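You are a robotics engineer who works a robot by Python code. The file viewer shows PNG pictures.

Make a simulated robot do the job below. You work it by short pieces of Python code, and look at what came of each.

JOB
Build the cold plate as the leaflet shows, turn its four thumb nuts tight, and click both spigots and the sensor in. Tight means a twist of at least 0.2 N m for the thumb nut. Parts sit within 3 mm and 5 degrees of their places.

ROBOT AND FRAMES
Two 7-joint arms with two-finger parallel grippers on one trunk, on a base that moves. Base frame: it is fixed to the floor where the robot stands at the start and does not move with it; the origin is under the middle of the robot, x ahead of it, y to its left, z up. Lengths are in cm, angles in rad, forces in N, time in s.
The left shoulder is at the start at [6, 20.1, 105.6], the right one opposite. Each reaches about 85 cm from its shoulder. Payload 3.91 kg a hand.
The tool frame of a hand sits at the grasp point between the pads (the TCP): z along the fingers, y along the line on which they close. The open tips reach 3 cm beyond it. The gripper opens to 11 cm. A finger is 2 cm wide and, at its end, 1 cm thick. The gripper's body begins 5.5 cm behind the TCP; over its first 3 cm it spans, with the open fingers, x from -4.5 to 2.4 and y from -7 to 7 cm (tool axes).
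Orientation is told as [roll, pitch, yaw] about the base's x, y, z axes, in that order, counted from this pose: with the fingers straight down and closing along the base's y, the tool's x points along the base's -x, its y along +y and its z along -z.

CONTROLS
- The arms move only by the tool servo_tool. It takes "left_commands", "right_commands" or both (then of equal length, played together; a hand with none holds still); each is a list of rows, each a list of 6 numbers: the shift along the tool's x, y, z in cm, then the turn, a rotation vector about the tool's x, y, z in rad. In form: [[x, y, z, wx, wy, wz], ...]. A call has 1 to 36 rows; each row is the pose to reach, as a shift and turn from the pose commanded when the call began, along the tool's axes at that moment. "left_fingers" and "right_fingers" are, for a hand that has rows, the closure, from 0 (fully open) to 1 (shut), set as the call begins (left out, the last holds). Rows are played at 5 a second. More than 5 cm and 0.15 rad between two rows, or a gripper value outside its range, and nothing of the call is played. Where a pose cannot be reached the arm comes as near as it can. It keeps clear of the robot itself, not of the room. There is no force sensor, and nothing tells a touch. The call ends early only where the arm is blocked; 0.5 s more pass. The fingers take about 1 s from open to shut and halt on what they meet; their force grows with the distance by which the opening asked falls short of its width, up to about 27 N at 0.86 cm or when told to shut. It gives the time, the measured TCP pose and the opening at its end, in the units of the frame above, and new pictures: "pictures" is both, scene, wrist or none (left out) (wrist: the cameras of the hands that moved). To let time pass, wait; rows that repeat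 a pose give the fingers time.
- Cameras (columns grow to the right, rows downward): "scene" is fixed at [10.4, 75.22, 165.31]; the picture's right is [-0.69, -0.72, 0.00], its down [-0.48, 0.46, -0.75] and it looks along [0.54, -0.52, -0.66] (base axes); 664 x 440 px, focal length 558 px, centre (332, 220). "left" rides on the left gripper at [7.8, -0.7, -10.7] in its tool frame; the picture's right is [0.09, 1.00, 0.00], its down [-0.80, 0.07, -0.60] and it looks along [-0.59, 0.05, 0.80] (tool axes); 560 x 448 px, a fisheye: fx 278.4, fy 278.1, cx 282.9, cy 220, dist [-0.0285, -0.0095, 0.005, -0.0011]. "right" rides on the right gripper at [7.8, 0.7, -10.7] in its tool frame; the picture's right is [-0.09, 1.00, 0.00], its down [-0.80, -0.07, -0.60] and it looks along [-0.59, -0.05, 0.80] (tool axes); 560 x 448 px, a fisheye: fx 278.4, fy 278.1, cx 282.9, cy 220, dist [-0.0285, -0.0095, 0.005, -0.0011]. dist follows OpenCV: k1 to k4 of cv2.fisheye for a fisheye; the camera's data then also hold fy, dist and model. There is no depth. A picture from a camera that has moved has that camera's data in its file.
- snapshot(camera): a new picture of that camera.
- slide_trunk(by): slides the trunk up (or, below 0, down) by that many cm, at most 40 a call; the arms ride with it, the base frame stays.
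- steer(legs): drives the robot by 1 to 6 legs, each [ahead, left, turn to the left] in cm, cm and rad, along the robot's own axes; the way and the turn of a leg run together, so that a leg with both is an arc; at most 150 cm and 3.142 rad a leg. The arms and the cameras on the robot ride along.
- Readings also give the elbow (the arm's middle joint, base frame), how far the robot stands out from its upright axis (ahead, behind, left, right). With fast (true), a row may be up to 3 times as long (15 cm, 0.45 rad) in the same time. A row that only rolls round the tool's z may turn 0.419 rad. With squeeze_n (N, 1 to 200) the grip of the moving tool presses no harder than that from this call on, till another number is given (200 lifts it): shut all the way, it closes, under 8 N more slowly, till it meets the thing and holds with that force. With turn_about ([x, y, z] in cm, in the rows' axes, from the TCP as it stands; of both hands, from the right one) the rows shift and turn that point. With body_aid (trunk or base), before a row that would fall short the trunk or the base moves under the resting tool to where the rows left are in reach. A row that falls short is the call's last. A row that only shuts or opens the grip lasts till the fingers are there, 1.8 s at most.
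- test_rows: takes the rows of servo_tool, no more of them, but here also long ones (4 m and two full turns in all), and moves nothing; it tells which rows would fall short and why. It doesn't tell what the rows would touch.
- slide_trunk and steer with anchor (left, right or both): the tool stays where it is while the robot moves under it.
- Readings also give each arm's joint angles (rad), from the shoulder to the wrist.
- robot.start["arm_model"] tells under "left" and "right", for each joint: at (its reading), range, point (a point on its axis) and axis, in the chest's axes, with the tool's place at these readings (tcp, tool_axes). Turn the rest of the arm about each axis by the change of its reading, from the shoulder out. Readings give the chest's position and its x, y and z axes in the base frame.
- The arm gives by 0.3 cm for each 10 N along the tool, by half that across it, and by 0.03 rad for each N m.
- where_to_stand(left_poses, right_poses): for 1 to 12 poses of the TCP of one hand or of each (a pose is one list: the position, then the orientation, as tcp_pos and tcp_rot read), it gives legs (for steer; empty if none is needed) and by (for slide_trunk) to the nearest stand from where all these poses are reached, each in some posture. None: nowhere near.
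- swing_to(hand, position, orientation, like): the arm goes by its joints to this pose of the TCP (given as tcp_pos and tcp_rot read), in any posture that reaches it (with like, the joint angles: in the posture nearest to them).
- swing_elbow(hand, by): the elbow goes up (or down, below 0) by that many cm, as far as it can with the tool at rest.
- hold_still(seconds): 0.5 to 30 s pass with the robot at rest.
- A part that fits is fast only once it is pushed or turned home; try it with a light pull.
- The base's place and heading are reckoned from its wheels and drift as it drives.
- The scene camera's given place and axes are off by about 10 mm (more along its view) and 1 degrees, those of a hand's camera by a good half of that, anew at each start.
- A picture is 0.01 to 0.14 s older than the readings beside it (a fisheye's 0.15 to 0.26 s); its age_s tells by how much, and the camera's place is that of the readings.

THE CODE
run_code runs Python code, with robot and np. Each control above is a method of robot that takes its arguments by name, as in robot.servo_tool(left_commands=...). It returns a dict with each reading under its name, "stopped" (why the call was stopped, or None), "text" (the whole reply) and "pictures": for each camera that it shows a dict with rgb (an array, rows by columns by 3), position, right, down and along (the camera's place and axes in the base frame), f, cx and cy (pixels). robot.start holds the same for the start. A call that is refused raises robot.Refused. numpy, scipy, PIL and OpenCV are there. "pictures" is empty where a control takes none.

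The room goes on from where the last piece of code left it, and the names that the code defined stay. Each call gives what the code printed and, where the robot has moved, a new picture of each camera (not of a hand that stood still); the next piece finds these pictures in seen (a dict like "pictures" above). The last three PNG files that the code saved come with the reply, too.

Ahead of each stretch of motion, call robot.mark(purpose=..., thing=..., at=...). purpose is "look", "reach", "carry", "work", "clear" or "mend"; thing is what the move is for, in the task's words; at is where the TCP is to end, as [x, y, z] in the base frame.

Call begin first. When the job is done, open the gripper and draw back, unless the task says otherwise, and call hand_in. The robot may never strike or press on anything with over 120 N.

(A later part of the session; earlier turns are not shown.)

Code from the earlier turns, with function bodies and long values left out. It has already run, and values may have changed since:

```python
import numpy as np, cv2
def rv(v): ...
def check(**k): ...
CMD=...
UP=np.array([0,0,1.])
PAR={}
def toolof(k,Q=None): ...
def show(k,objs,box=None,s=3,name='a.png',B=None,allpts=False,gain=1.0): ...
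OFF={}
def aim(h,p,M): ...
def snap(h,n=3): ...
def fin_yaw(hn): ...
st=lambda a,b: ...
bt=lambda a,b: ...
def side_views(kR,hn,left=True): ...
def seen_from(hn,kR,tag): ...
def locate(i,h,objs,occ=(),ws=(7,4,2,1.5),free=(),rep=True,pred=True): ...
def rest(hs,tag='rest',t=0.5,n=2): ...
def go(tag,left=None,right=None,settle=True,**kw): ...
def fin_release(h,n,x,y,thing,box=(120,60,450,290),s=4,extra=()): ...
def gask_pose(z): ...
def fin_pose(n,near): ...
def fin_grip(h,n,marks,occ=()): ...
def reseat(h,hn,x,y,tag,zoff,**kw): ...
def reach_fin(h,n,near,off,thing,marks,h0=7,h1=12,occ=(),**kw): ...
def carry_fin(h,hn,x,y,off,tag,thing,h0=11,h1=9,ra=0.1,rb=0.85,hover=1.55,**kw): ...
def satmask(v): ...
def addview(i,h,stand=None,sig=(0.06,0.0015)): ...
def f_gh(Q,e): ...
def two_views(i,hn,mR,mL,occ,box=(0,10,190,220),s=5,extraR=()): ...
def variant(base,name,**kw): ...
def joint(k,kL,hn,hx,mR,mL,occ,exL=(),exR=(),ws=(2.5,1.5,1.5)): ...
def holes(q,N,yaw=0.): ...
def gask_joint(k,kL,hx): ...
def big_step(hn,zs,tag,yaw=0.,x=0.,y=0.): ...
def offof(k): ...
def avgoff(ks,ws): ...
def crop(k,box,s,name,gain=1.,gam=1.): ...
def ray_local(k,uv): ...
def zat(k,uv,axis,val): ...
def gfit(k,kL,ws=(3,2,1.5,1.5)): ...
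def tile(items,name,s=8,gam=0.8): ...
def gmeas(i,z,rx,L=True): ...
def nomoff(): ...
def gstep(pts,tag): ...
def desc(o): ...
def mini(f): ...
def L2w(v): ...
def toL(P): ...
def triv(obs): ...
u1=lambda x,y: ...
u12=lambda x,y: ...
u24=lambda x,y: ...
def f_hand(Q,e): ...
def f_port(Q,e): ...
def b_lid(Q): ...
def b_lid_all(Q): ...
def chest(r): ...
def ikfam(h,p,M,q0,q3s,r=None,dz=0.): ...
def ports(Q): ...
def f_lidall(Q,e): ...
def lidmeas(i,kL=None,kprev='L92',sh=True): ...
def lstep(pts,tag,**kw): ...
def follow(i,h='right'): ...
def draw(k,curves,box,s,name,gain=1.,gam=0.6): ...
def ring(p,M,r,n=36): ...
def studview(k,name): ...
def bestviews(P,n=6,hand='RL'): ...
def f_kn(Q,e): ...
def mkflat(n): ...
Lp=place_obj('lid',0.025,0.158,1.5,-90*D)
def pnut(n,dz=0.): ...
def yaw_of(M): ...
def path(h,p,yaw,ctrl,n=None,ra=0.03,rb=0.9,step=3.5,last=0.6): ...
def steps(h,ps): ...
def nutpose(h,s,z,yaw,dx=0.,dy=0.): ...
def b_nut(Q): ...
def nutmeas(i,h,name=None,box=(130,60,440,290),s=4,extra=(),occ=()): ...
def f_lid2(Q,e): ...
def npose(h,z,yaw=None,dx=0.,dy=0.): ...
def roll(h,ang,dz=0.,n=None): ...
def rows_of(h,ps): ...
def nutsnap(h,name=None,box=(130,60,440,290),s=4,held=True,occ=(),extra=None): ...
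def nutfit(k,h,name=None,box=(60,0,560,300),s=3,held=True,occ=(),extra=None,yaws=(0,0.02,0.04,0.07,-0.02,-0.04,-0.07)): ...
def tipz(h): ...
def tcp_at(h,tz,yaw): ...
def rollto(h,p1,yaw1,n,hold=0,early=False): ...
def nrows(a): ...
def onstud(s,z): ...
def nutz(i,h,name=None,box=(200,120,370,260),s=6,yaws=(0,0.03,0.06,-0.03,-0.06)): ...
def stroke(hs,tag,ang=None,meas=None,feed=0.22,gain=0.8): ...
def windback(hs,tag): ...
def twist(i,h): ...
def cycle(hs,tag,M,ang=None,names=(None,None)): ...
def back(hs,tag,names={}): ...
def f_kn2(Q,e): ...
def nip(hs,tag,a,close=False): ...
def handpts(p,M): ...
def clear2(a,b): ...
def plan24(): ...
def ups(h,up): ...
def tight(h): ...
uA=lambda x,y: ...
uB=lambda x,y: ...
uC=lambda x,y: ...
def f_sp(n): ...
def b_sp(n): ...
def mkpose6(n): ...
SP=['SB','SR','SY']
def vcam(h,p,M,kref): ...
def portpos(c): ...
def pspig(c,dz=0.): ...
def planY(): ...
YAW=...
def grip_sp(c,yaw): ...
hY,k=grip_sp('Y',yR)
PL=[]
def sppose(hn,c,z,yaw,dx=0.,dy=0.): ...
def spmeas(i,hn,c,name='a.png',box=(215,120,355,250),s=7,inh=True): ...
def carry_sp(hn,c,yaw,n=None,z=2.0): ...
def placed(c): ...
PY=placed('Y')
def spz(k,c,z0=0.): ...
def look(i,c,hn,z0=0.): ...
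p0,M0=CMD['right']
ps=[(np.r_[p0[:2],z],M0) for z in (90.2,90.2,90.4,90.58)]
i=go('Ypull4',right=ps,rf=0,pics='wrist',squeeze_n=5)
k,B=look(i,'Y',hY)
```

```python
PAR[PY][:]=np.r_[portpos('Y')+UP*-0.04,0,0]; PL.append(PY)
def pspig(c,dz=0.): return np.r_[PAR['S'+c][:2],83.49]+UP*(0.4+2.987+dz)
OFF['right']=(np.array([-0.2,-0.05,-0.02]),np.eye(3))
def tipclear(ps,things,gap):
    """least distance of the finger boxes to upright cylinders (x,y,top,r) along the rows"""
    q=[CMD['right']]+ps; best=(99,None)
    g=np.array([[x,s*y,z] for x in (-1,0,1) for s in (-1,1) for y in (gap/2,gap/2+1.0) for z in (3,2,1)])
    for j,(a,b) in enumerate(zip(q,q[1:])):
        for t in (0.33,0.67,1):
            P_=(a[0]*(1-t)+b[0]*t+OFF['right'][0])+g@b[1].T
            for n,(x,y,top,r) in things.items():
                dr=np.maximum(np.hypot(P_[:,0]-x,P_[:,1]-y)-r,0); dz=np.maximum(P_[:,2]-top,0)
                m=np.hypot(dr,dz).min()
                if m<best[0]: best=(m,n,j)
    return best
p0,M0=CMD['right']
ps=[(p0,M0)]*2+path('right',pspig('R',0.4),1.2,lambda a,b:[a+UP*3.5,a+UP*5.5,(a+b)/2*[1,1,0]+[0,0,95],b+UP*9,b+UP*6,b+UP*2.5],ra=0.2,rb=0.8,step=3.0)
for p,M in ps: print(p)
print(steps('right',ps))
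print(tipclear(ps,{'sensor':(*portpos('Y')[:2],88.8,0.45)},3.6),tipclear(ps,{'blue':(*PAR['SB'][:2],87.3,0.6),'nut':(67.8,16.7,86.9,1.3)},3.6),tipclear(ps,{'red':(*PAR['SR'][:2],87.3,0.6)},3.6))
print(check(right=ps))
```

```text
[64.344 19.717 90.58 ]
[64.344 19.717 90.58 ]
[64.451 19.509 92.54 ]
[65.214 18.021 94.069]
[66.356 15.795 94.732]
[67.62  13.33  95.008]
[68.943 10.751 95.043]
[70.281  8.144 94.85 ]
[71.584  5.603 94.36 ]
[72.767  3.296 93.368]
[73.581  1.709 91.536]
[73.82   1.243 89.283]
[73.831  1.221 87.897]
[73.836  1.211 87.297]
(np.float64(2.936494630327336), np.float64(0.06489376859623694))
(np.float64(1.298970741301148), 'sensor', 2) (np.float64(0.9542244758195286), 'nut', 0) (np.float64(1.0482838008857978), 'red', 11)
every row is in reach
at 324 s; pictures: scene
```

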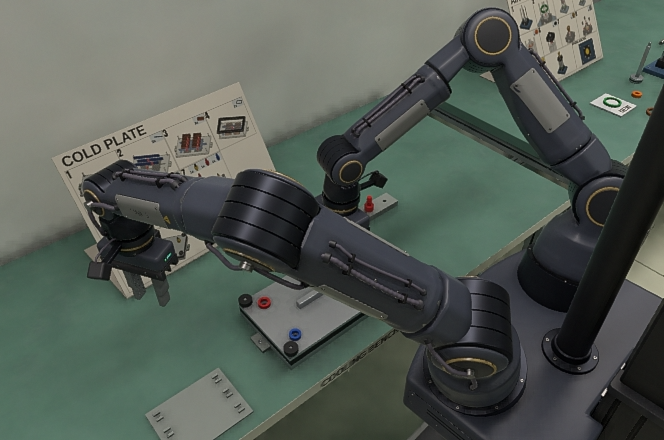

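```python
p0,M0=CMD['right']
robot.mark(purpose='clear',thing='sensor',at=[float(v) for v in p0+UP*2.3])
i=go('Yrel',right=[(p0,M0),(p0,M0),(p0+UP*0.8,M0),(p0+UP*2.3,M0)],rf=3.6,pics='wrist',settle=False,squeeze_n=200); iYrel=i
robot.mark(purpose='reach',thing='red spigot',at=[float(v) for v in pspig('R')])
ps=path('right',pspig('R',0.4),1.2,lambda a,b:[a+UP*1.5+(b-a)*[0.15,0.15,0],(a+b)/2*[1,1,0]+[0,0,95.5],b+UP*9,b+UP*6,b+UP*2.5],ra=0.05,rb=0.8,step=3.0)
print(steps('right',ps),tipclear(ps,{'sensor':(*portpos('Y')[:2],88.8,0.45),'blue':(*PAR['SB'][:2],87.3,0.6),'nut':(67.8,16.7,86.9,1.3),'red':(*PAR['SR'][:2],87.3,0.6)},3.6))
i=go('Rdown',right=ps,pics='wrist'); YAW['right']=1.2
O1=OFF['right']; OFF['right']=(np.array([-0.18,0.02,-0.1]),np.eye(3))
k,B=look(iYrel,'Y',hY); crop(k,(250,110,320,200),11,'b.png',1.5,0.6)
OFF['right']=O1
k,B,sd=locate(i,'right',['hold']+SP,occ=SP)
print('tool-target',toolof(k)[0]-pspig('R'))
show(k,['hold']+SP,(215,120,355,260),7,'a.png',B=B)
```

```text
180 Yrel right n 4 tcp [64.29 19.84 92.86] rot [0.007 0.001 1.498] err [-0.054  0.123 -0.02 ] [ 0.005  0.003 -0.002] gap 3.61 q [-0.459, 0.955, 0.435, 1.543, -0.689, 1.087, -0.276] zc 105.5
(np.float64(2.978679690382083), np.float64(0.05687311943286191)) (np.float64(1.062346720608954), 'red', 8)
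181 Rdown right n 12 tcp [73.63  1.36 87.56] rot [0.001 0.004 1.202] err [-0.206  0.149  0.263] [-0.003  0.002  0.002] gap 3.61 q [-0.073, 0.871, 0.295, 1.609, -0.726, 0.934, -0.401] zc 105.5
R180 lidp:50/0.37 hold:11/0.47 KFR:30/0.38 KNR:36/0.33 PY:32/0.75
R180 true- cam [-0.03  0.1  -0.1 ] [-0.8 -2.9  0.2] | read [-0.03 -0.03 -0.05] [-3.  -3.1 -0.4] | cmd [-0.09  0.09 -0.07] [ 2.3 -0.3 -2.4]
Y collar [0.111 0.087 3.428] plug tip [0.109 0.09  2.128] axis [ 0.002 -0.002  1.   ] inhand [-0.03  -0.022  3.248  0.     0.006  0.   ]
R180 part [ 0.008 -0.005 -0.027] [-0.    -0.001] tcp [0.106 0.061 6.676] true-cmd [-0.087  0.091 -0.067]
R181 hold:26/0.11 SB:25/0.33 SR:53/0.26
R181 true- cam [0.03 0.   0.16] [-1.4 -0.6  3.3] | read [ 0.07 -0.12  0.14] [ 1.  -3.7 -0.6] | cmd [-0.14  0.03  0.41] [-2.3 -1.3  1.4]
tool-target [0.06  0.082 0.827]
at 328 s; pictures: scene, right, b.png, a.png
```

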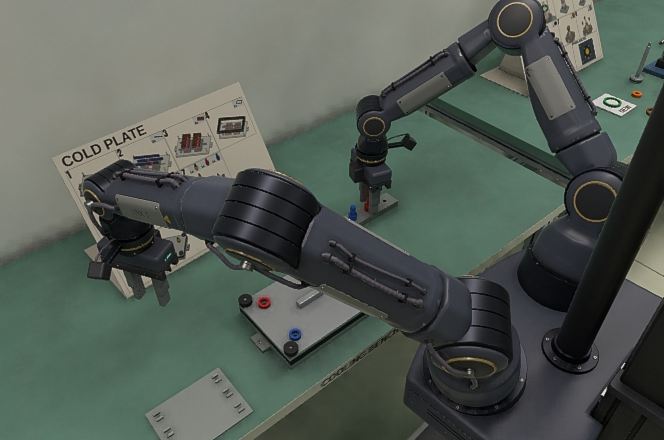

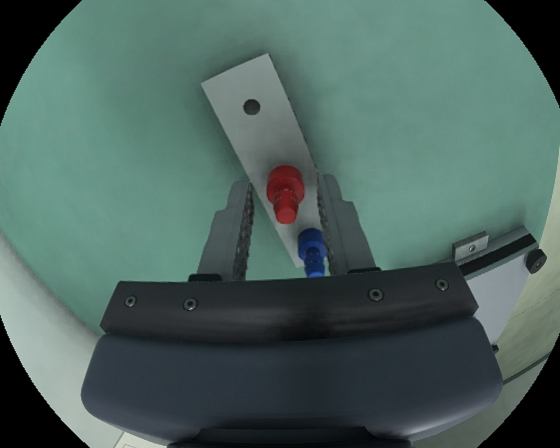

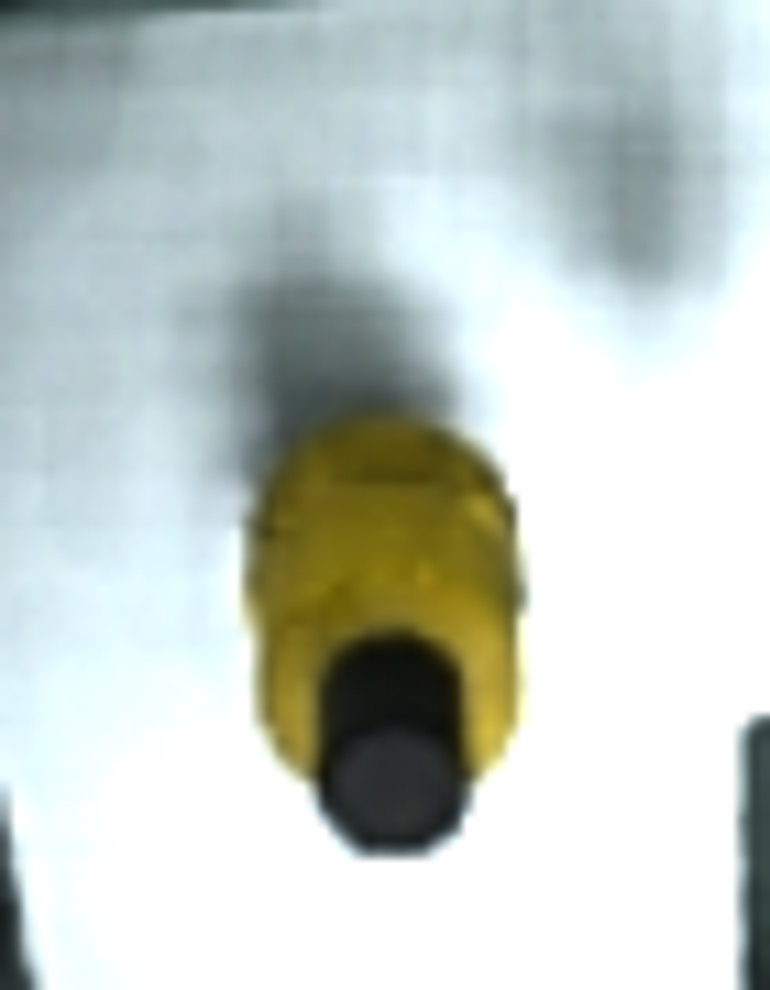

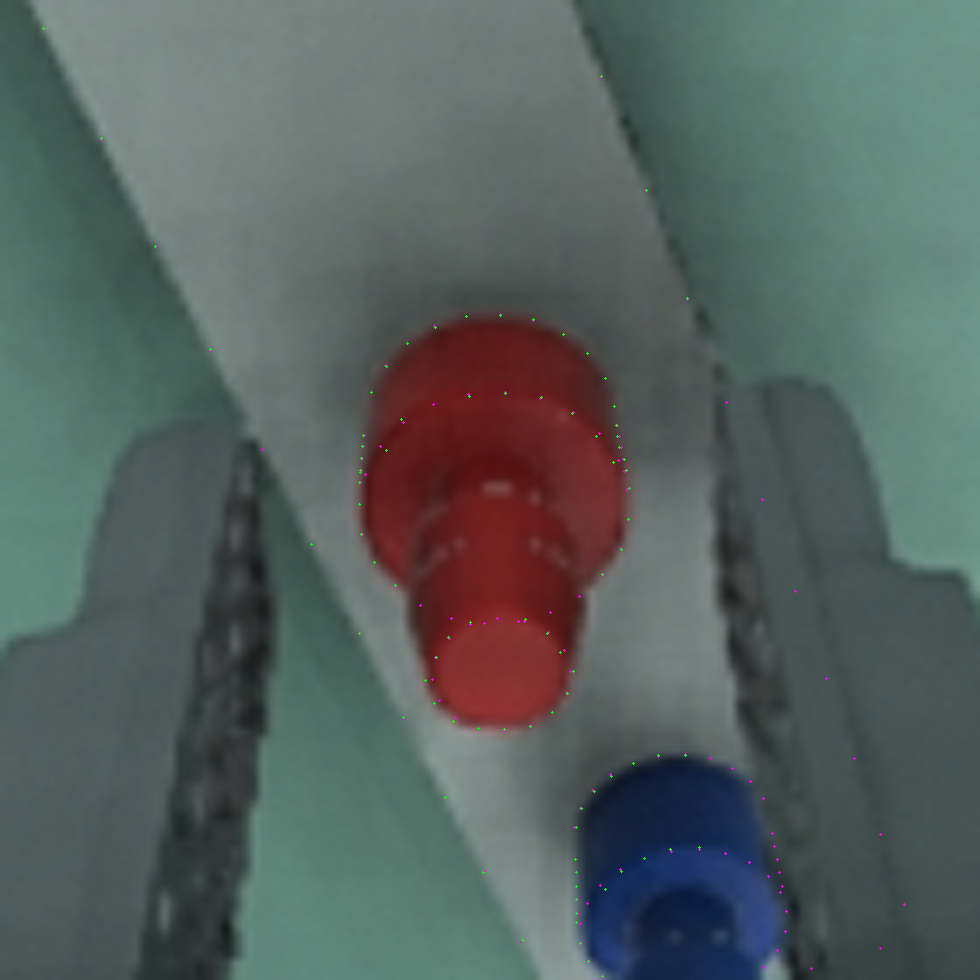

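```python
OFF['right']=(np.array([-0.14,0.03,0.24]),OFF['right'][1])
hR,k=grip_sp('R',1.2)
print(PAR['SR'])
```

```text
182 Rgrip right n 5 tcp [73.64  1.3  86.99] rot [0.001 0.004 1.202] err [-0.13   0.164  0.325] [-0.004  0.002  0.003] gap 2.06 q [-0.073, 0.881, 0.29, 1.611, -0.731, 0.922, -0.398] zc 105.58
R182 hold:22/0.11 SB:17/0.33 SR:26/0.24
R182 true- cam [-0.05  0.05 -0.08] [-1.   0.   0.4] | read [-0.02 -0.06 -0.17] [-0.1 -0.4  0.1] | cmd [-0.15  0.1   0.15] [-4.4  1.5  3.6]
inhand [ 0.032 -0.008  3.314  0.     0.     0.   ] tool-target [ 0.011  0.044 -0.058]
183 Rlift right n 4 tcp [73.57  1.16 89.55] rot [0.001 0.004 1.202] err [-0.2    0.024  0.085] [-0.004  0.002  0.003] gap 2.06 q [-0.077, 0.831, 0.309, 1.606, -0.702, 0.974, -0.421] zc 105.57
R183 hold:22/0.15 SB:8/0.23
R183 true- cam [-0.01 -0.05  0.02] [-0.5  0.1  2.2] | read [ 0.03 -0.03 -0.21] [ 0.2 -0.6  0.6] | cmd [-0.17 -0.01 -0.12] [-4.1  1.3  4. ]
R183 SRh:28/0.34
inhand [ 0.068 -0.01   3.31   0.     0.007  0.   ] [0.014 0.023 0.019 0.007 0.005 0.001]
[73.608  1.192 83.505 -0.007 -0.   ]
at 331 s; pictures: scene, right, a.png, b.png
```

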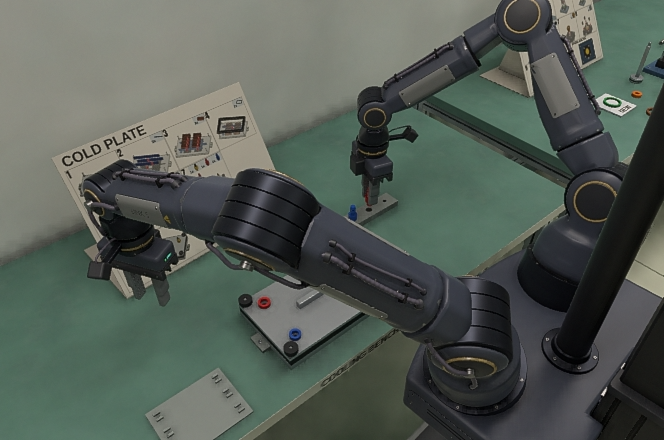

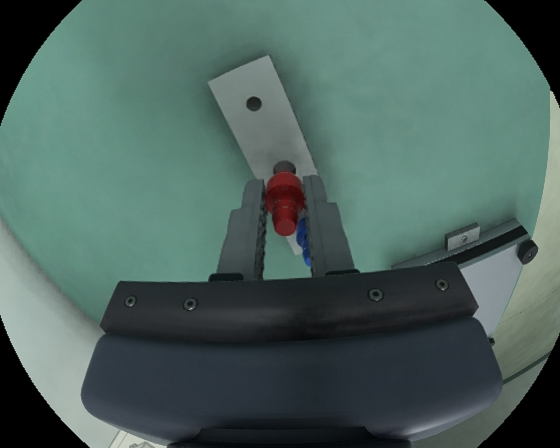

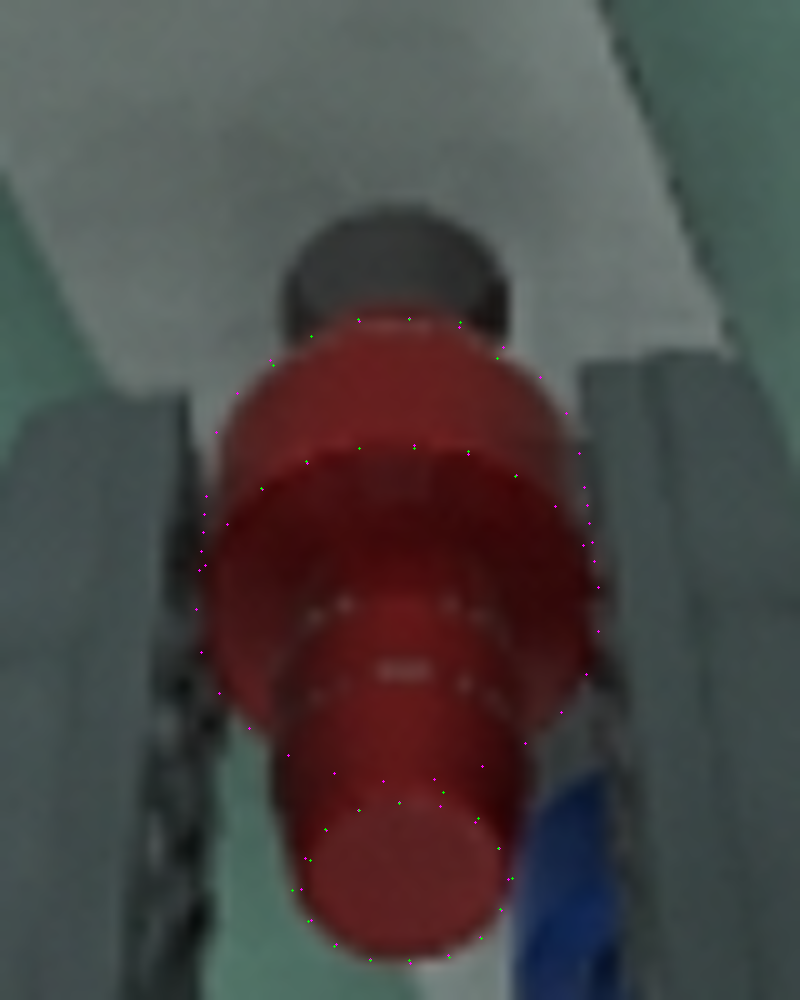

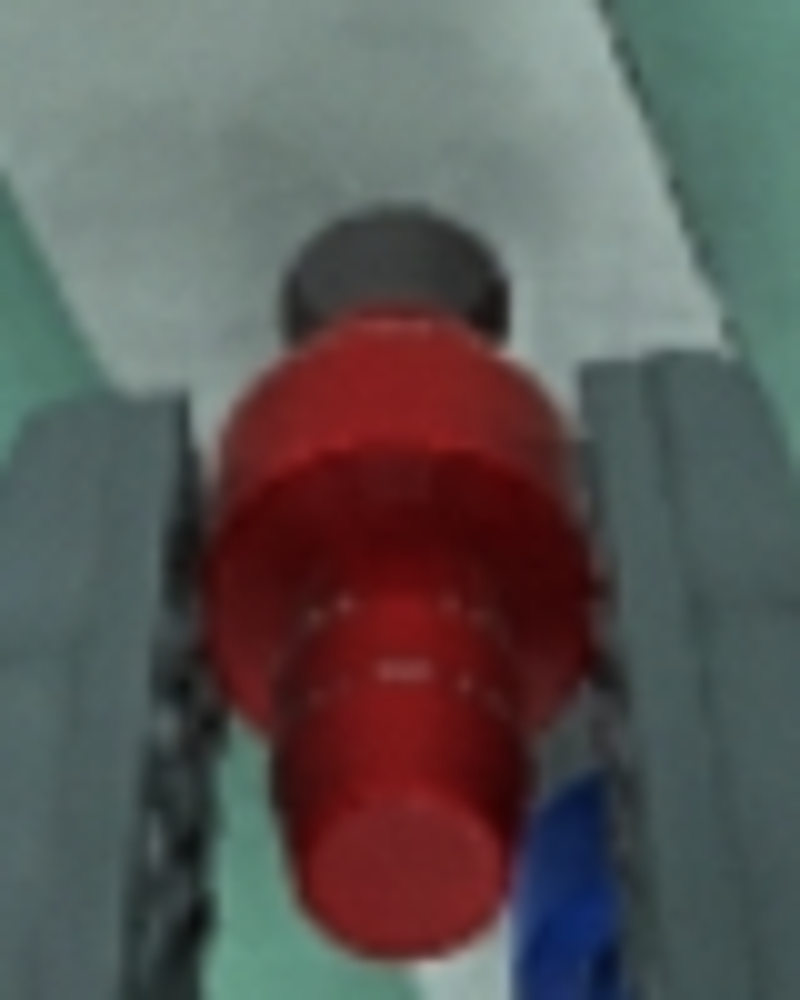

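```python
def carry_sp(hn,c,yaw,n=None,z=1.9,off=(-0.2,0.08,0.0),h=5.):
    OFF['right']=(np.array(off),np.eye(3))
    p,M=sppose(hn,c,z,yaw)
    return path('right',p,yaw,lambda a,b:[a+UP*5,a+UP*(h+3)+(b-a)*[0.15,0.15,0],b+UP*h+(a-b)*[0.15,0.15,0],b+UP*2.5],ra=0.15,rb=0.9,step=3.2,n=n)
def plugclear(ps,things):
    q=[CMD['right']]+ps; out={}
    for j,(a,b) in enumerate(zip(q,q[1:])):
        for t in (0.33,0.67,1):
            P_=a[0]*(1-t)+b[0]*t+OFF['right'][0]-UP*4.7
            for n,(x,y,top,r) in things.items():
                m=np.hypot(max(np.hypot(P_[0]-x,P_[1]-y)-r-1.1,0),max(P_[2]-top,0)); out[n]=round(min(out.get(n,99),m),2)
    return out
TH={'sensor':(*portpos('Y')[:2],88.8,0.8),'blue':(*PAR['SB'][:2],87.3,1.0),'FR':(67.8,16.7,86.9,1.3),'FL':(69.5,39.6,86.9,1.3),'NL':(55.4,40.7,86.9,1.3)}
PAR[hR][3:5]*=0.5
ps=carry_sp(hR,'R',1.2)
for p,M in ps: print(p)
print(steps('right',ps),plugclear(ps,TH),tipclear(ps,TH,2.1),check(right=ps))
```

```text
[73.672  1.677 91.566]
[73.343  3.498 93.238]
[72.886  6.029 94.289]
[72.366  8.904 94.953]
[71.81  11.984 95.362]
[71.231 15.187 95.58 ]
[70.641 18.45  95.641]
[70.051 21.712 95.566]
[69.472 24.917 95.362]
[68.914 28.006 95.033]
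[68.387 30.919 94.566]
[67.905 33.586 93.927]
[67.49  35.884 92.996]
[67.327 36.786 91.813]
[67.261 37.148 91.338]
(np.float64(3.315984221703139), np.float64(0.00024235481762645416)) {'sensor': np.float64(4.58), 'blue': np.float64(1.34), 'FR': np.float64(4.05), 'FL': np.float64(1.0), 'NL': np.float64(9.77)} (np.float64(1.6585982931768848), 'FL', 14) every row is in reach
at 331 s; pictures: scene
```

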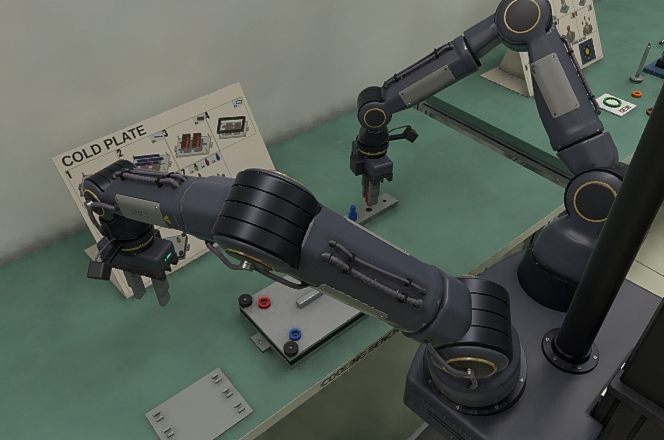

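```python
p,M=sppose(hR,'R',1.9,1.2)
ps=path('right',p,1.2,lambda a,b:[a+UP*4,a+UP*8,a+UP*6+(b-a)*[0.2,0.2,0],b+UP*4.5+(a-b)*[0.2,0.2,0],b+UP*5,b+UP*2.5],ra=0.15,rb=0.9,step=3.2)
print(steps('right',ps),plugclear(ps,TH),tipclear(ps,TH,2.1),clear2([CMD['left']]*len(ps),ps),[np.round(p,1) for p,M in ps[-4:]])
i=go('Rcarry',right=ps,pics='both')
PR=placed('R')
k,d=spmeas(i,hR,'R',inh=False); print(offof(k))
crop(k,(235,130,335,245),9,'b.png',1.3,0.7)
```

```text
(np.float64(3.2388921175468184), np.float64(0.00022637788568519296)) {'sensor': np.float64(4.65), 'blue': np.float64(2.2), 'FR': np.float64(4.2), 'FL': np.float64(1.0), 'NL': np.float64(9.77)} (np.float64(1.6585982931768848), 'FL', 15) 5.731292408994445 [array([67.7, 34.6, 94.5]), array([67.3, 36.7, 93.4]), array([67.3, 37. , 91.9]), array([67.3, 37.1, 91.3])]
184 Rcarry right n 17 tcp [66.99 37.42 91.2 ] rot [-0.002 -0.001  1.201] err [-0.271  0.272 -0.138] [ 0.    -0.002  0.001] gap 2.06 q [-0.789, 1.424, 0.361, 0.714, -0.592, 1.361, -0.073] zc 105.47
R184 lidp:90/0.16 KNL:36/0.26 KFL:1/0.21
R184 true- cam [-0.02 -0.07  0.2 ] [0.1 0.9 1. ] | read [-0.03 -0.07  0.09] [-1.3  0.3 -1.1] | cmd [-0.3   0.21 -0.04] [-1.1 -1.9 -0.1]
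R collar [-0.102  0.093  1.856] plug tip [-0.097  0.083  0.556] axis [-0.004  0.007  1.   ] inhand [ 0.068 -0.01   3.31   0.     0.003  0.   ]
(array([-0.305,  0.205, -0.044]), array([-0.001, -0.002, -0.   ]))
at 334 s; pictures: scene, right, a.png, b.png
```

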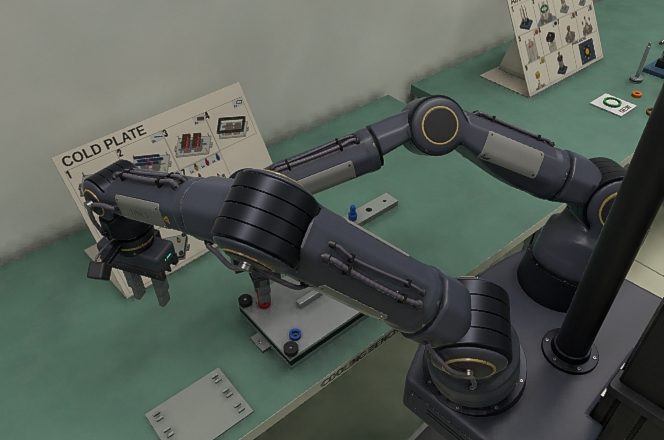

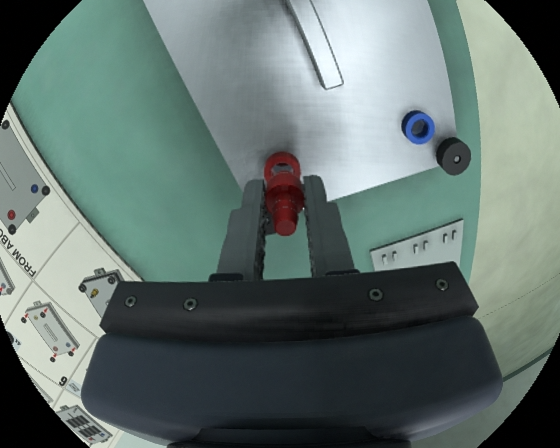

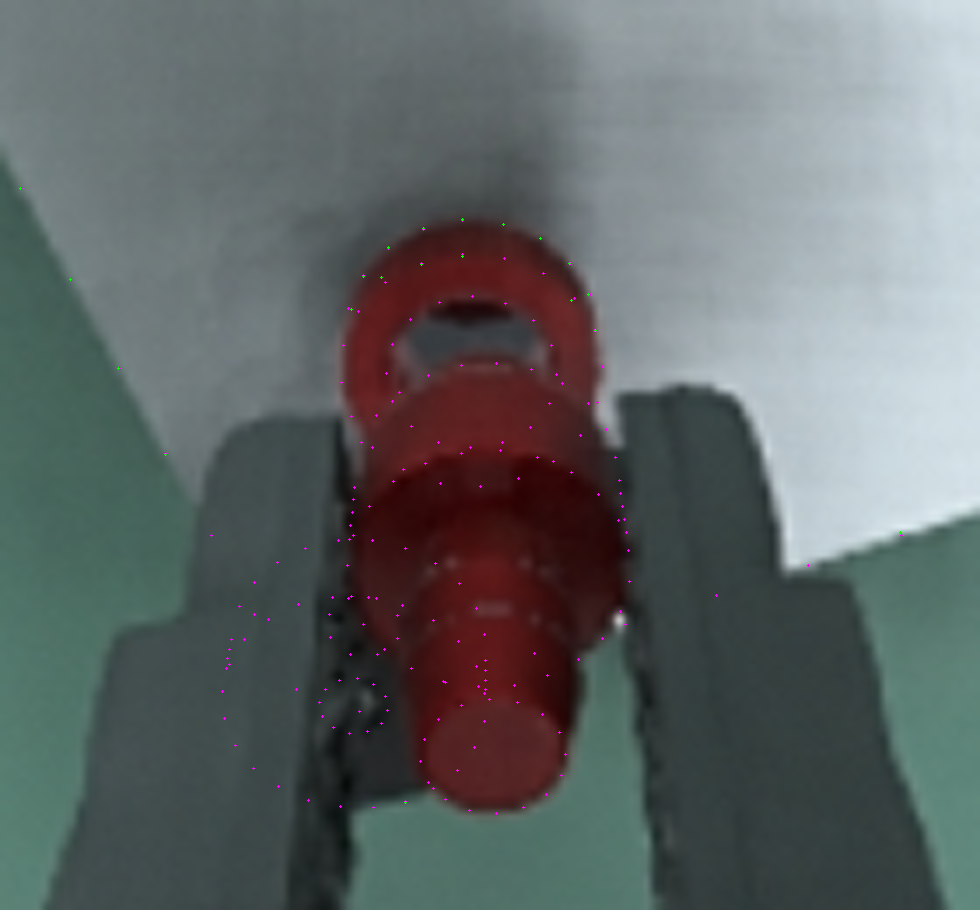

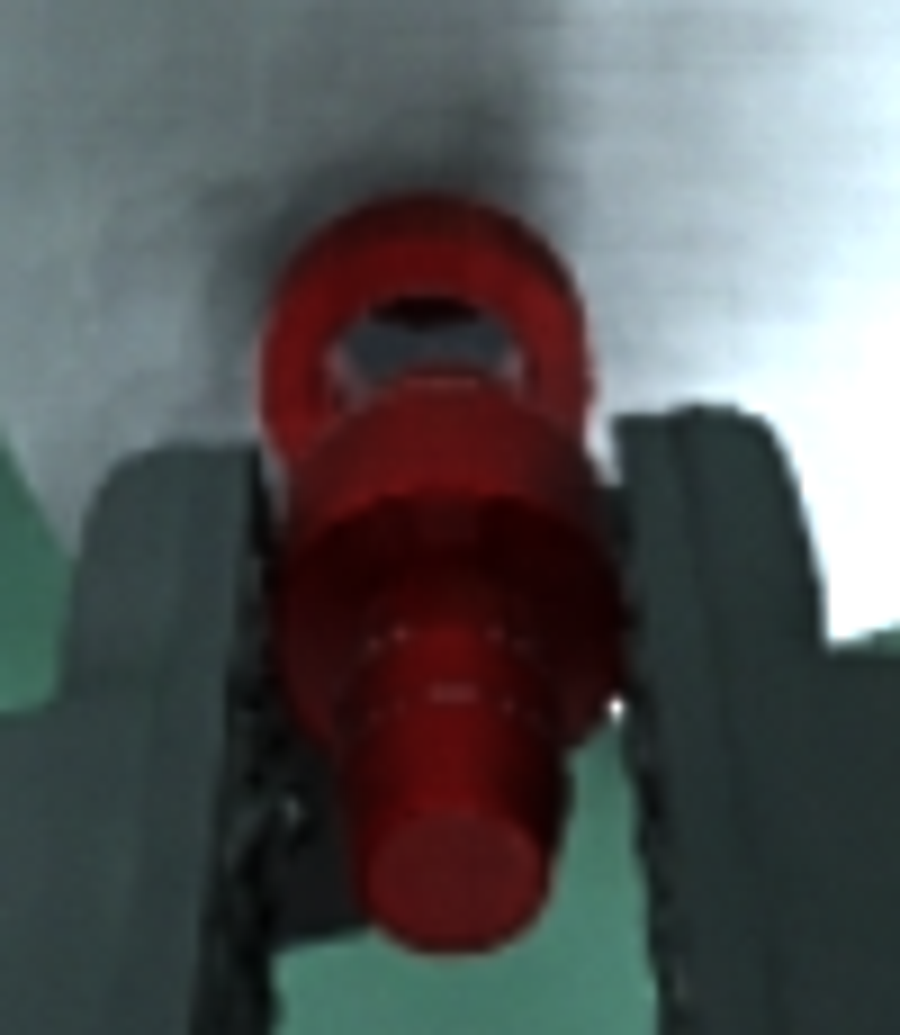

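```python
OFF['right']=(np.array([-0.305,0.205,0.02]),rv([-0.001,-0.001,0]))
ps=[aim('right',*sppose(hR,'R',z,1.2)) for z in (1.7,1.45)]
i=go('Rmouth',right=ps,pics='wrist')
k,d=spmeas(i,hR,'R',inh=False); print(offof(k))
O0=OFF['right']
kl=snap('left',4); crop(kl,(105,195,185,275),12,'b.png',1.1,0.75)
```

```text
185 Rmouth right n 3 tcp [67.27 37.16 90.92] rot [ 0.005 -0.002  1.201] err [-0.096  0.137  0.052] [-0.004  0.002  0.001] gap 2.06 q [-0.778, 1.422, 0.363, 0.726, -0.588, 1.349, -0.079] zc 105.47
R185 lidp:83/0.15 KNL:36/0.19 KFL:2/0.30
R185 true- cam [ 0.03  0.11 -0.18] [-0.5 -0.7  0.3] | read [-0.13  0.02 -0.21] [ 1.  -0.4 -1.1] | cmd [-0.22  0.16 -0.16] [-2.8  1.3 -0.1]
R collar [ 0.079 -0.048  1.271] plug tip [ 0.076 -0.051 -0.029] axis [0.002 0.002 1.   ] inhand [ 0.068 -0.01   3.31   0.     0.003  0.   ]
(array([-0.222,  0.157, -0.159]), array([-0.003,  0.001, -0.   ]))
at 336 s; pictures: scene, right, a.png, b.png
```

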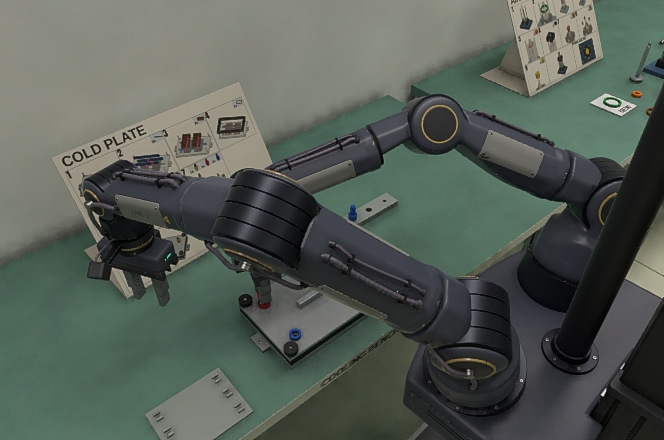

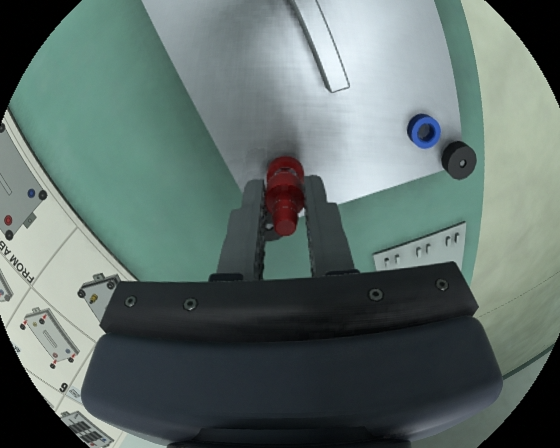

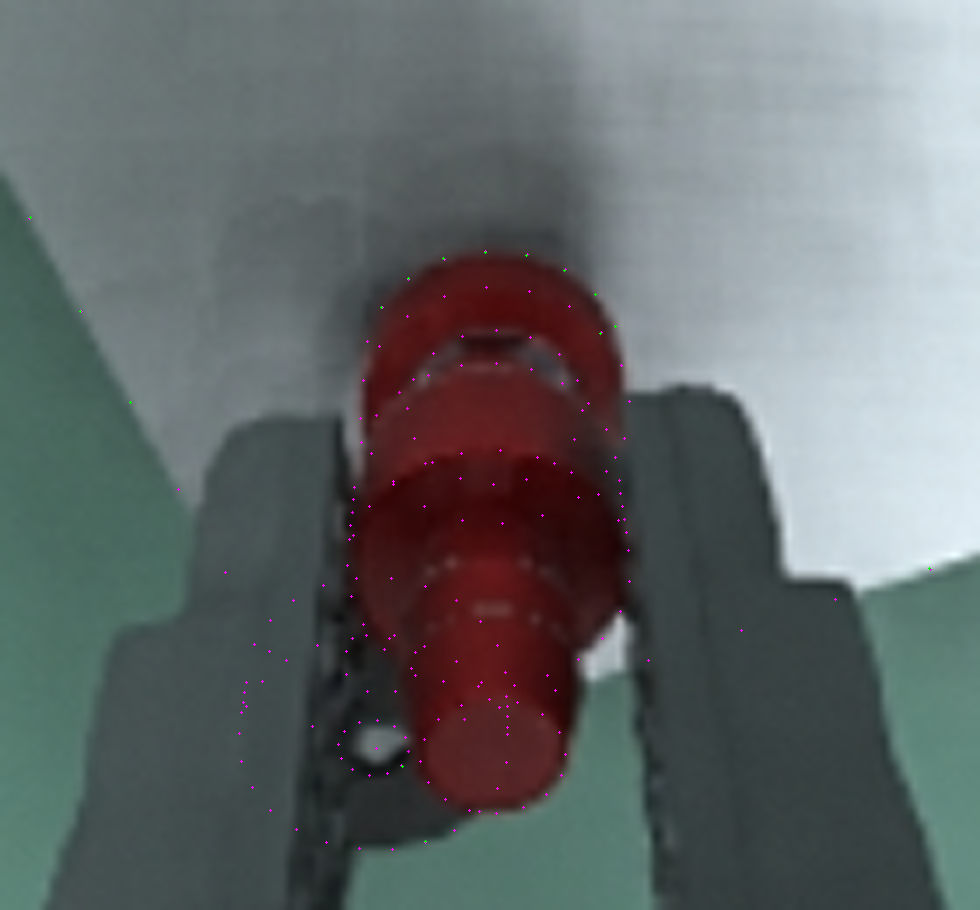

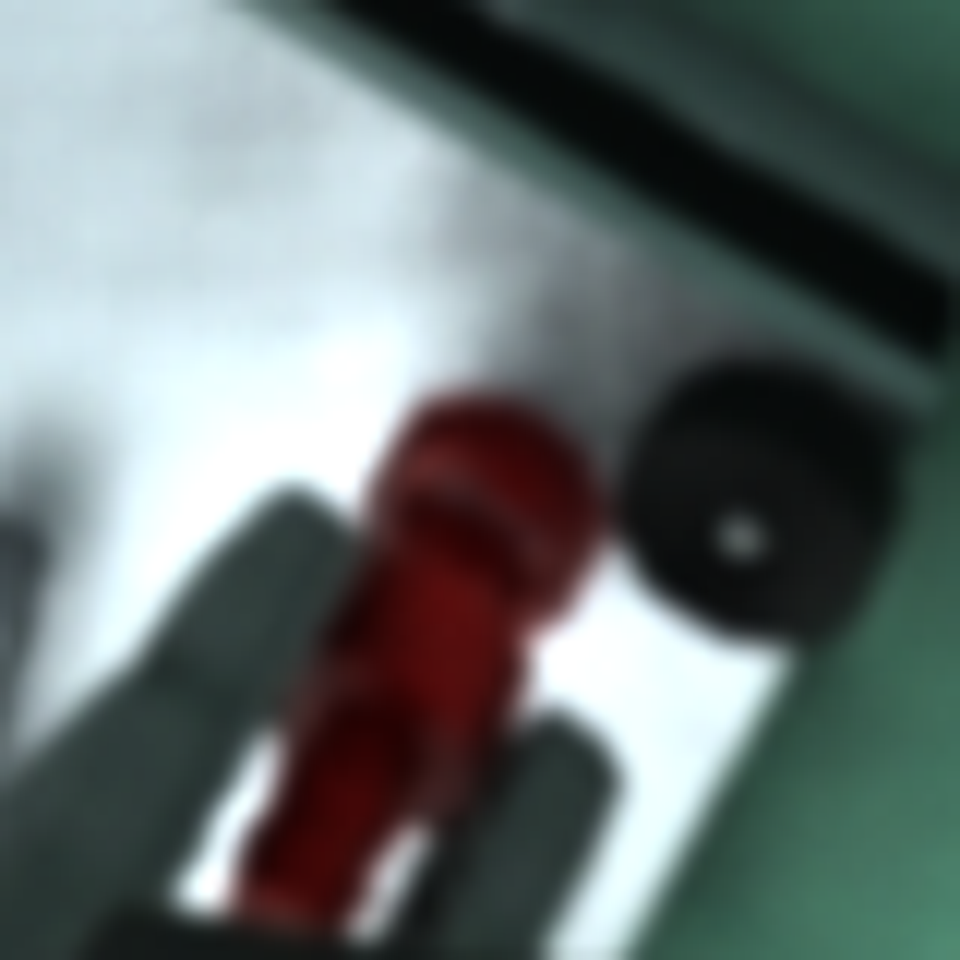

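```python
OFF['right']=(np.array([-0.24,0.17,-0.08]),rv([-0.001,0,0]))
robot.mark(purpose='work',thing='click the red spigot into its port',at=[float(v) for v in sppose(hR,'R',0,1.2)[0]])
ps=[aim('right',*sppose(hR,'R',z,1.2)) for z in (1.25,1.0,0.75,0.5)]
i=go('Rin',right=ps,pics='wrist')
k,B=look(i,'R',hR,0.6)
show(k,[Lp,PR],(235,130,335,245),9,'a.png',B=B)
```

```text
187 Rin right n 5 tcp [67.17 37.2  90.07] rot [ 0.006 -0.005  1.201] err [-0.131  0.142  0.052] [-0.001  0.003  0.001] gap 2.06 q [-0.773, 1.431, 0.361, 0.737, -0.59, 1.326, -0.075] zc 105.48
R187 lidp:79/0.16 KNL:36/0.23 KFL:7/0.26
R187 true- cam [-0.06 -0.04  0.02] [-3.7  2.2 -0.7] | read [-0.06 -0.02  0.  ] [-0.5  1.2 -1. ] | cmd [-0.19  0.12  0.06] [-1.1  3.8  0.1]
R collar [ 0.042 -0.043  0.636] plug tip [ 0.037 -0.044 -0.664] axis [0.004 0.    1.   ] inhand [ 0.068 -0.01   3.31   0.     0.003  0.   ]
R187 part [ 0.026 -0.009  0.579] [-0.     0.002] tcp [ 0.07  -0.     3.946] true-cmd [-0.189  0.124  0.056]
at 337 s; pictures: scene, right, a.png
```

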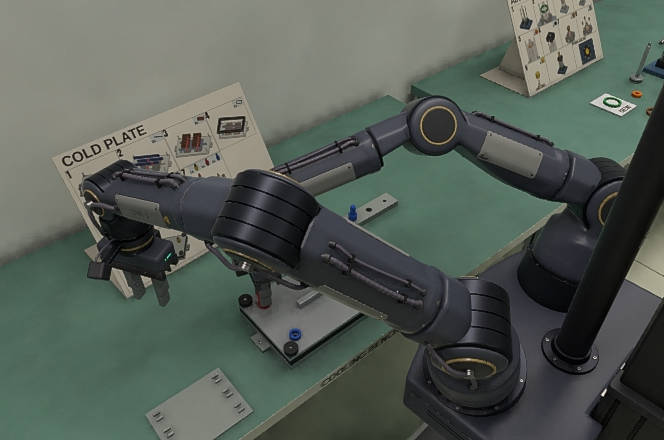

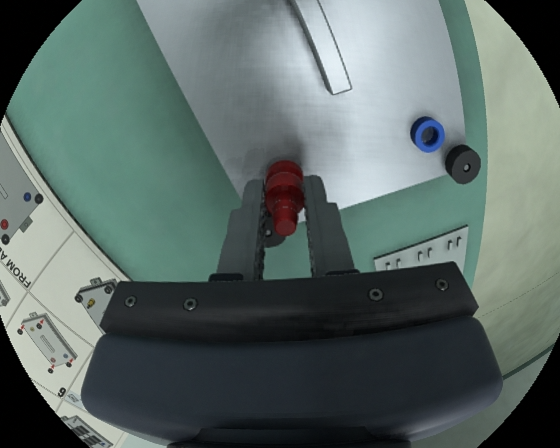

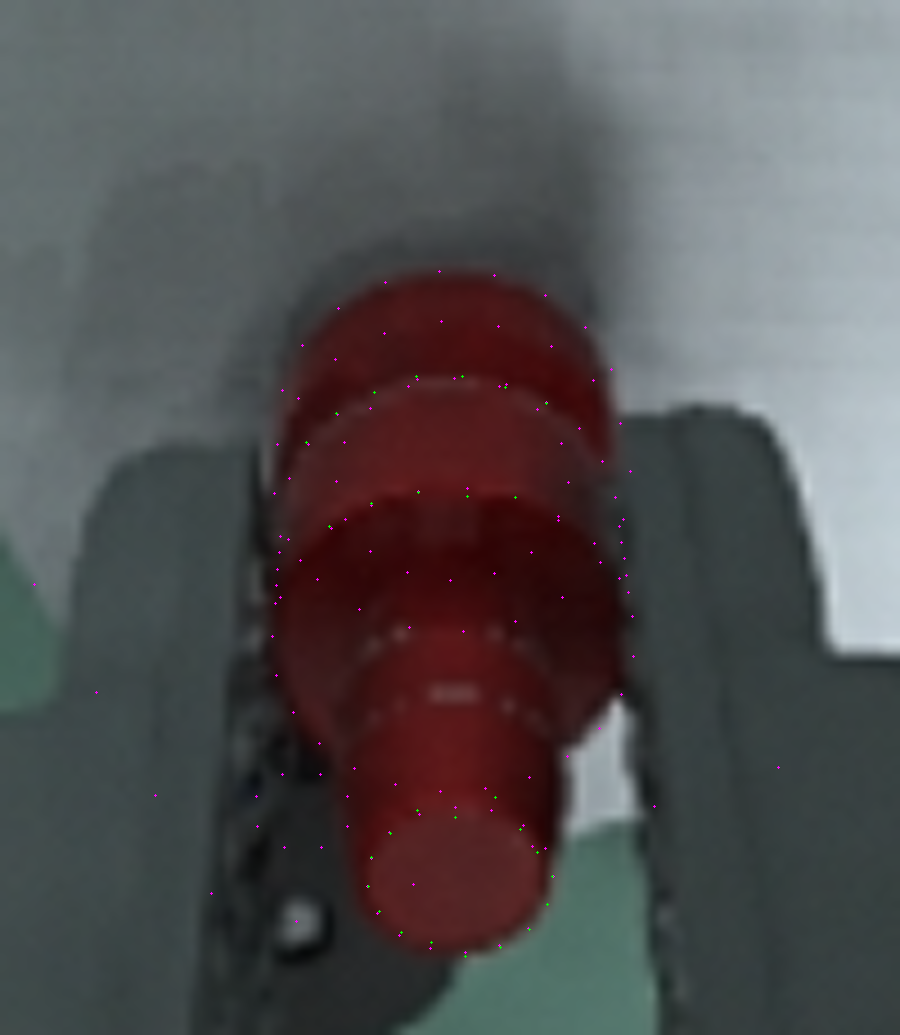

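```python
OFF['right']=(np.array([-0.22,0.15,0.0]),rv([-0.001,0.001,0]))
ps=[aim('right',*sppose(hR,'R',z,1.2)) for z in (0.25,-0.05,-0.35,-0.65,-0.9)]
i=go('Rpress',right=ps,pics='wrist')
k,B=look(i,'R',hR,0.0)
show(k,[Lp,PR],(235,130,335,245),9,'a.png',B=B)
kl=snap('left',4); crop(kl,(105,195,185,275),12,'b.png',1.1,0.75)
```

```text
188 Rpress right n 6 tcp [67.1  37.16 89.54] rot [ 0.002 -0.012  1.2  ] err [-0.181  0.082  1.002] [ 0.004 -0.003 -0.   ] gap 2.06 q [-0.761, 1.442, 0.389, 0.745, -0.627, 1.314, -0.059] zc 105.65
R188 lidp:81/0.16 KNL:32/0.22 KFL:7/0.13
R188 true- cam [-0.08  0.05 -0.08] [-1.7 -1.   0.3] | read [-0.05  0.02 -0.1 ] [ 0.1  0.2 -1.6] | cmd [-0.23  0.1   0.9 ] [ 4.5 -2.5 -1.6]
R collar [ 0.006 -0.031 -0.   ] plug tip [ 0.01  -0.024 -1.3  ] axis [-0.003 -0.006  1.   ] inhand [ 0.068 -0.01   3.31   0.     0.003  0.   ]
R188 part [ 0.001 -0.001 -0.043] [-0.003 -0.003] tcp [ 0.012 -0.004  3.31 ] true-cmd [-0.227  0.1    0.9  ]
at 338 s; pictures: scene, right, a.png, b.png
```

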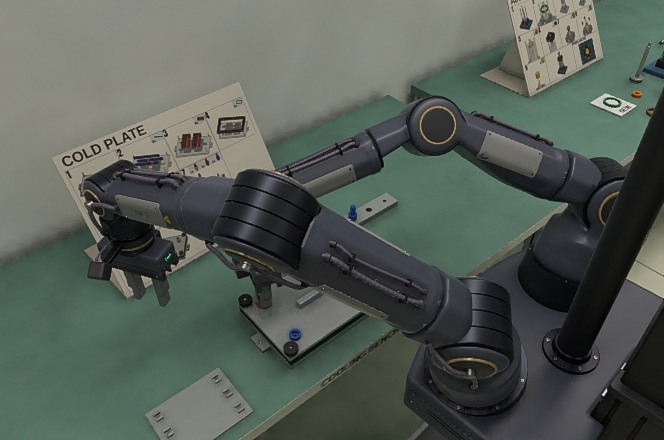

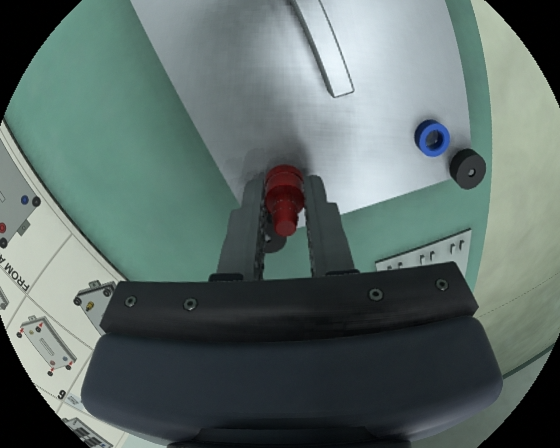

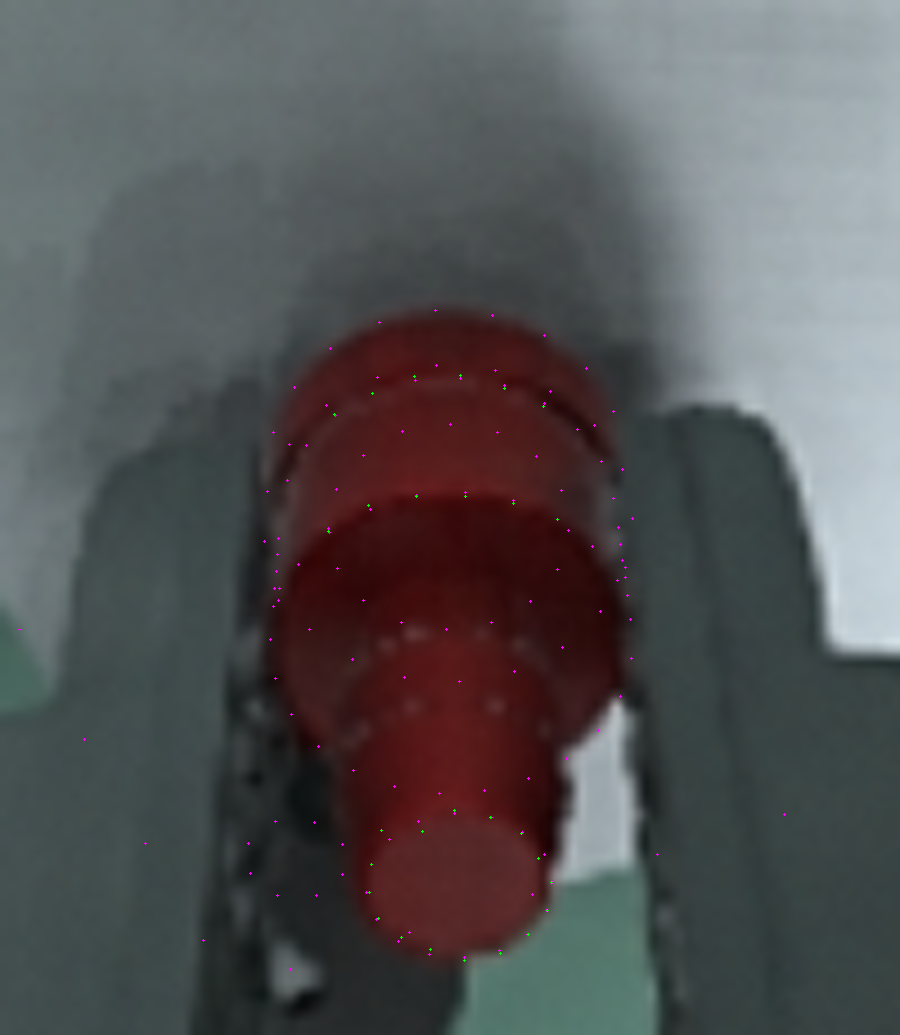

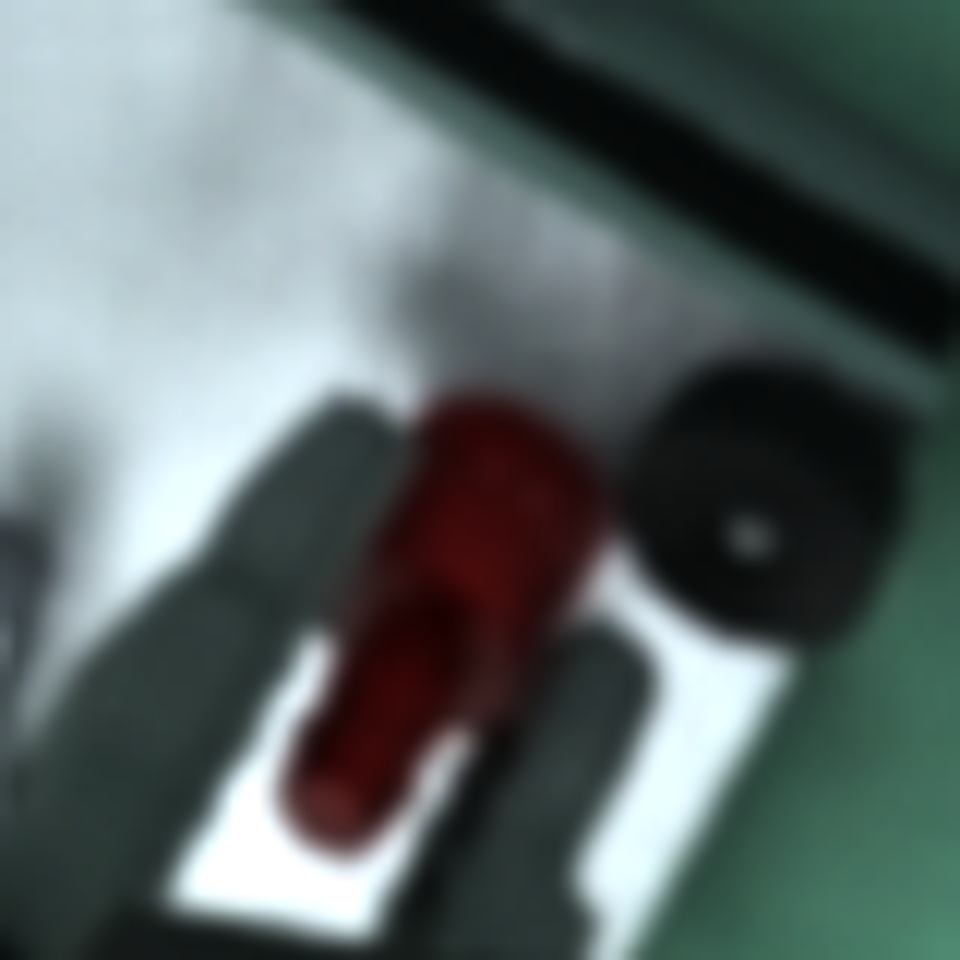

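```python
def pulltest(c,hn,yaw,sq=4):
    ps=[aim('right',*sppose(hn,c,z,yaw)) for z in (-0.45,-0.05)]
    go(c+'ease',right=ps,pics='none',settle=False)
    ps=[aim('right',*sppose(hn,c,z,yaw)) for z in (-0.05,-0.05,0.0,0.25,0.5,0.7)]
    i=go(c+'pull',right=ps,rf=0,pics='wrist',squeeze_n=sq)
    k,B=look(i,c,hn,0.0)
    show(k,[Lp,'P'+c],(235,125,335,240),9,'a.png',B=B); return k
k=pulltest('R',hR,1.2)
kl=snap('left',4); crop(kl,(105,195,185,275),12,'b.png',1.1,0.75)
```

```text
190 Rease right n 2 tcp [67.11 37.17 89.54] rot [ 0.004 -0.009  1.2  ] err [-0.171  0.092  0.152] [0.002 0.    0.   ] gap 2.06 q [-0.763, 1.438, 0.387, 0.749, -0.625, 1.316, -0.058] zc 105.49
191 Rpull right n 7 tcp [66.88 37.14 89.64] rot [ 0.005 -0.009  1.2  ] err [-0.401  0.062 -0.498] [0.003 0.001 0.   ] gap 2.17 q [-0.761, 1.433, 0.387, 0.756, -0.621, 1.316, -0.058] zc 105.63
R191 lidp:79/0.14 KNL:34/0.17 KFL:8/0.15
R191 true- cam [ 0.07 -0.   -0.17] [ 1.1 -0.1 -0.4] | read [ 0.17  0.   -0.09] [ 0.2 -0.1 -1.2] | cmd [-0.24  0.07 -0.59] [ 2.9  1.1 -1.2]
R collar [-0.011 -0.071  0.114] plug tip [-0.012 -0.066 -1.186] axis [ 0.    -0.004  1.   ] inhand [ 0.068 -0.01   3.31   0.     0.003  0.   ]
R191 part [ 0.008 -0.005 -0.007] [-0.    -0.005] tcp [ 0.003 -0.038  3.424] true-cmd [-0.236  0.067 -0.586]
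at 340 s; pictures: scene, a.png, b.png
```

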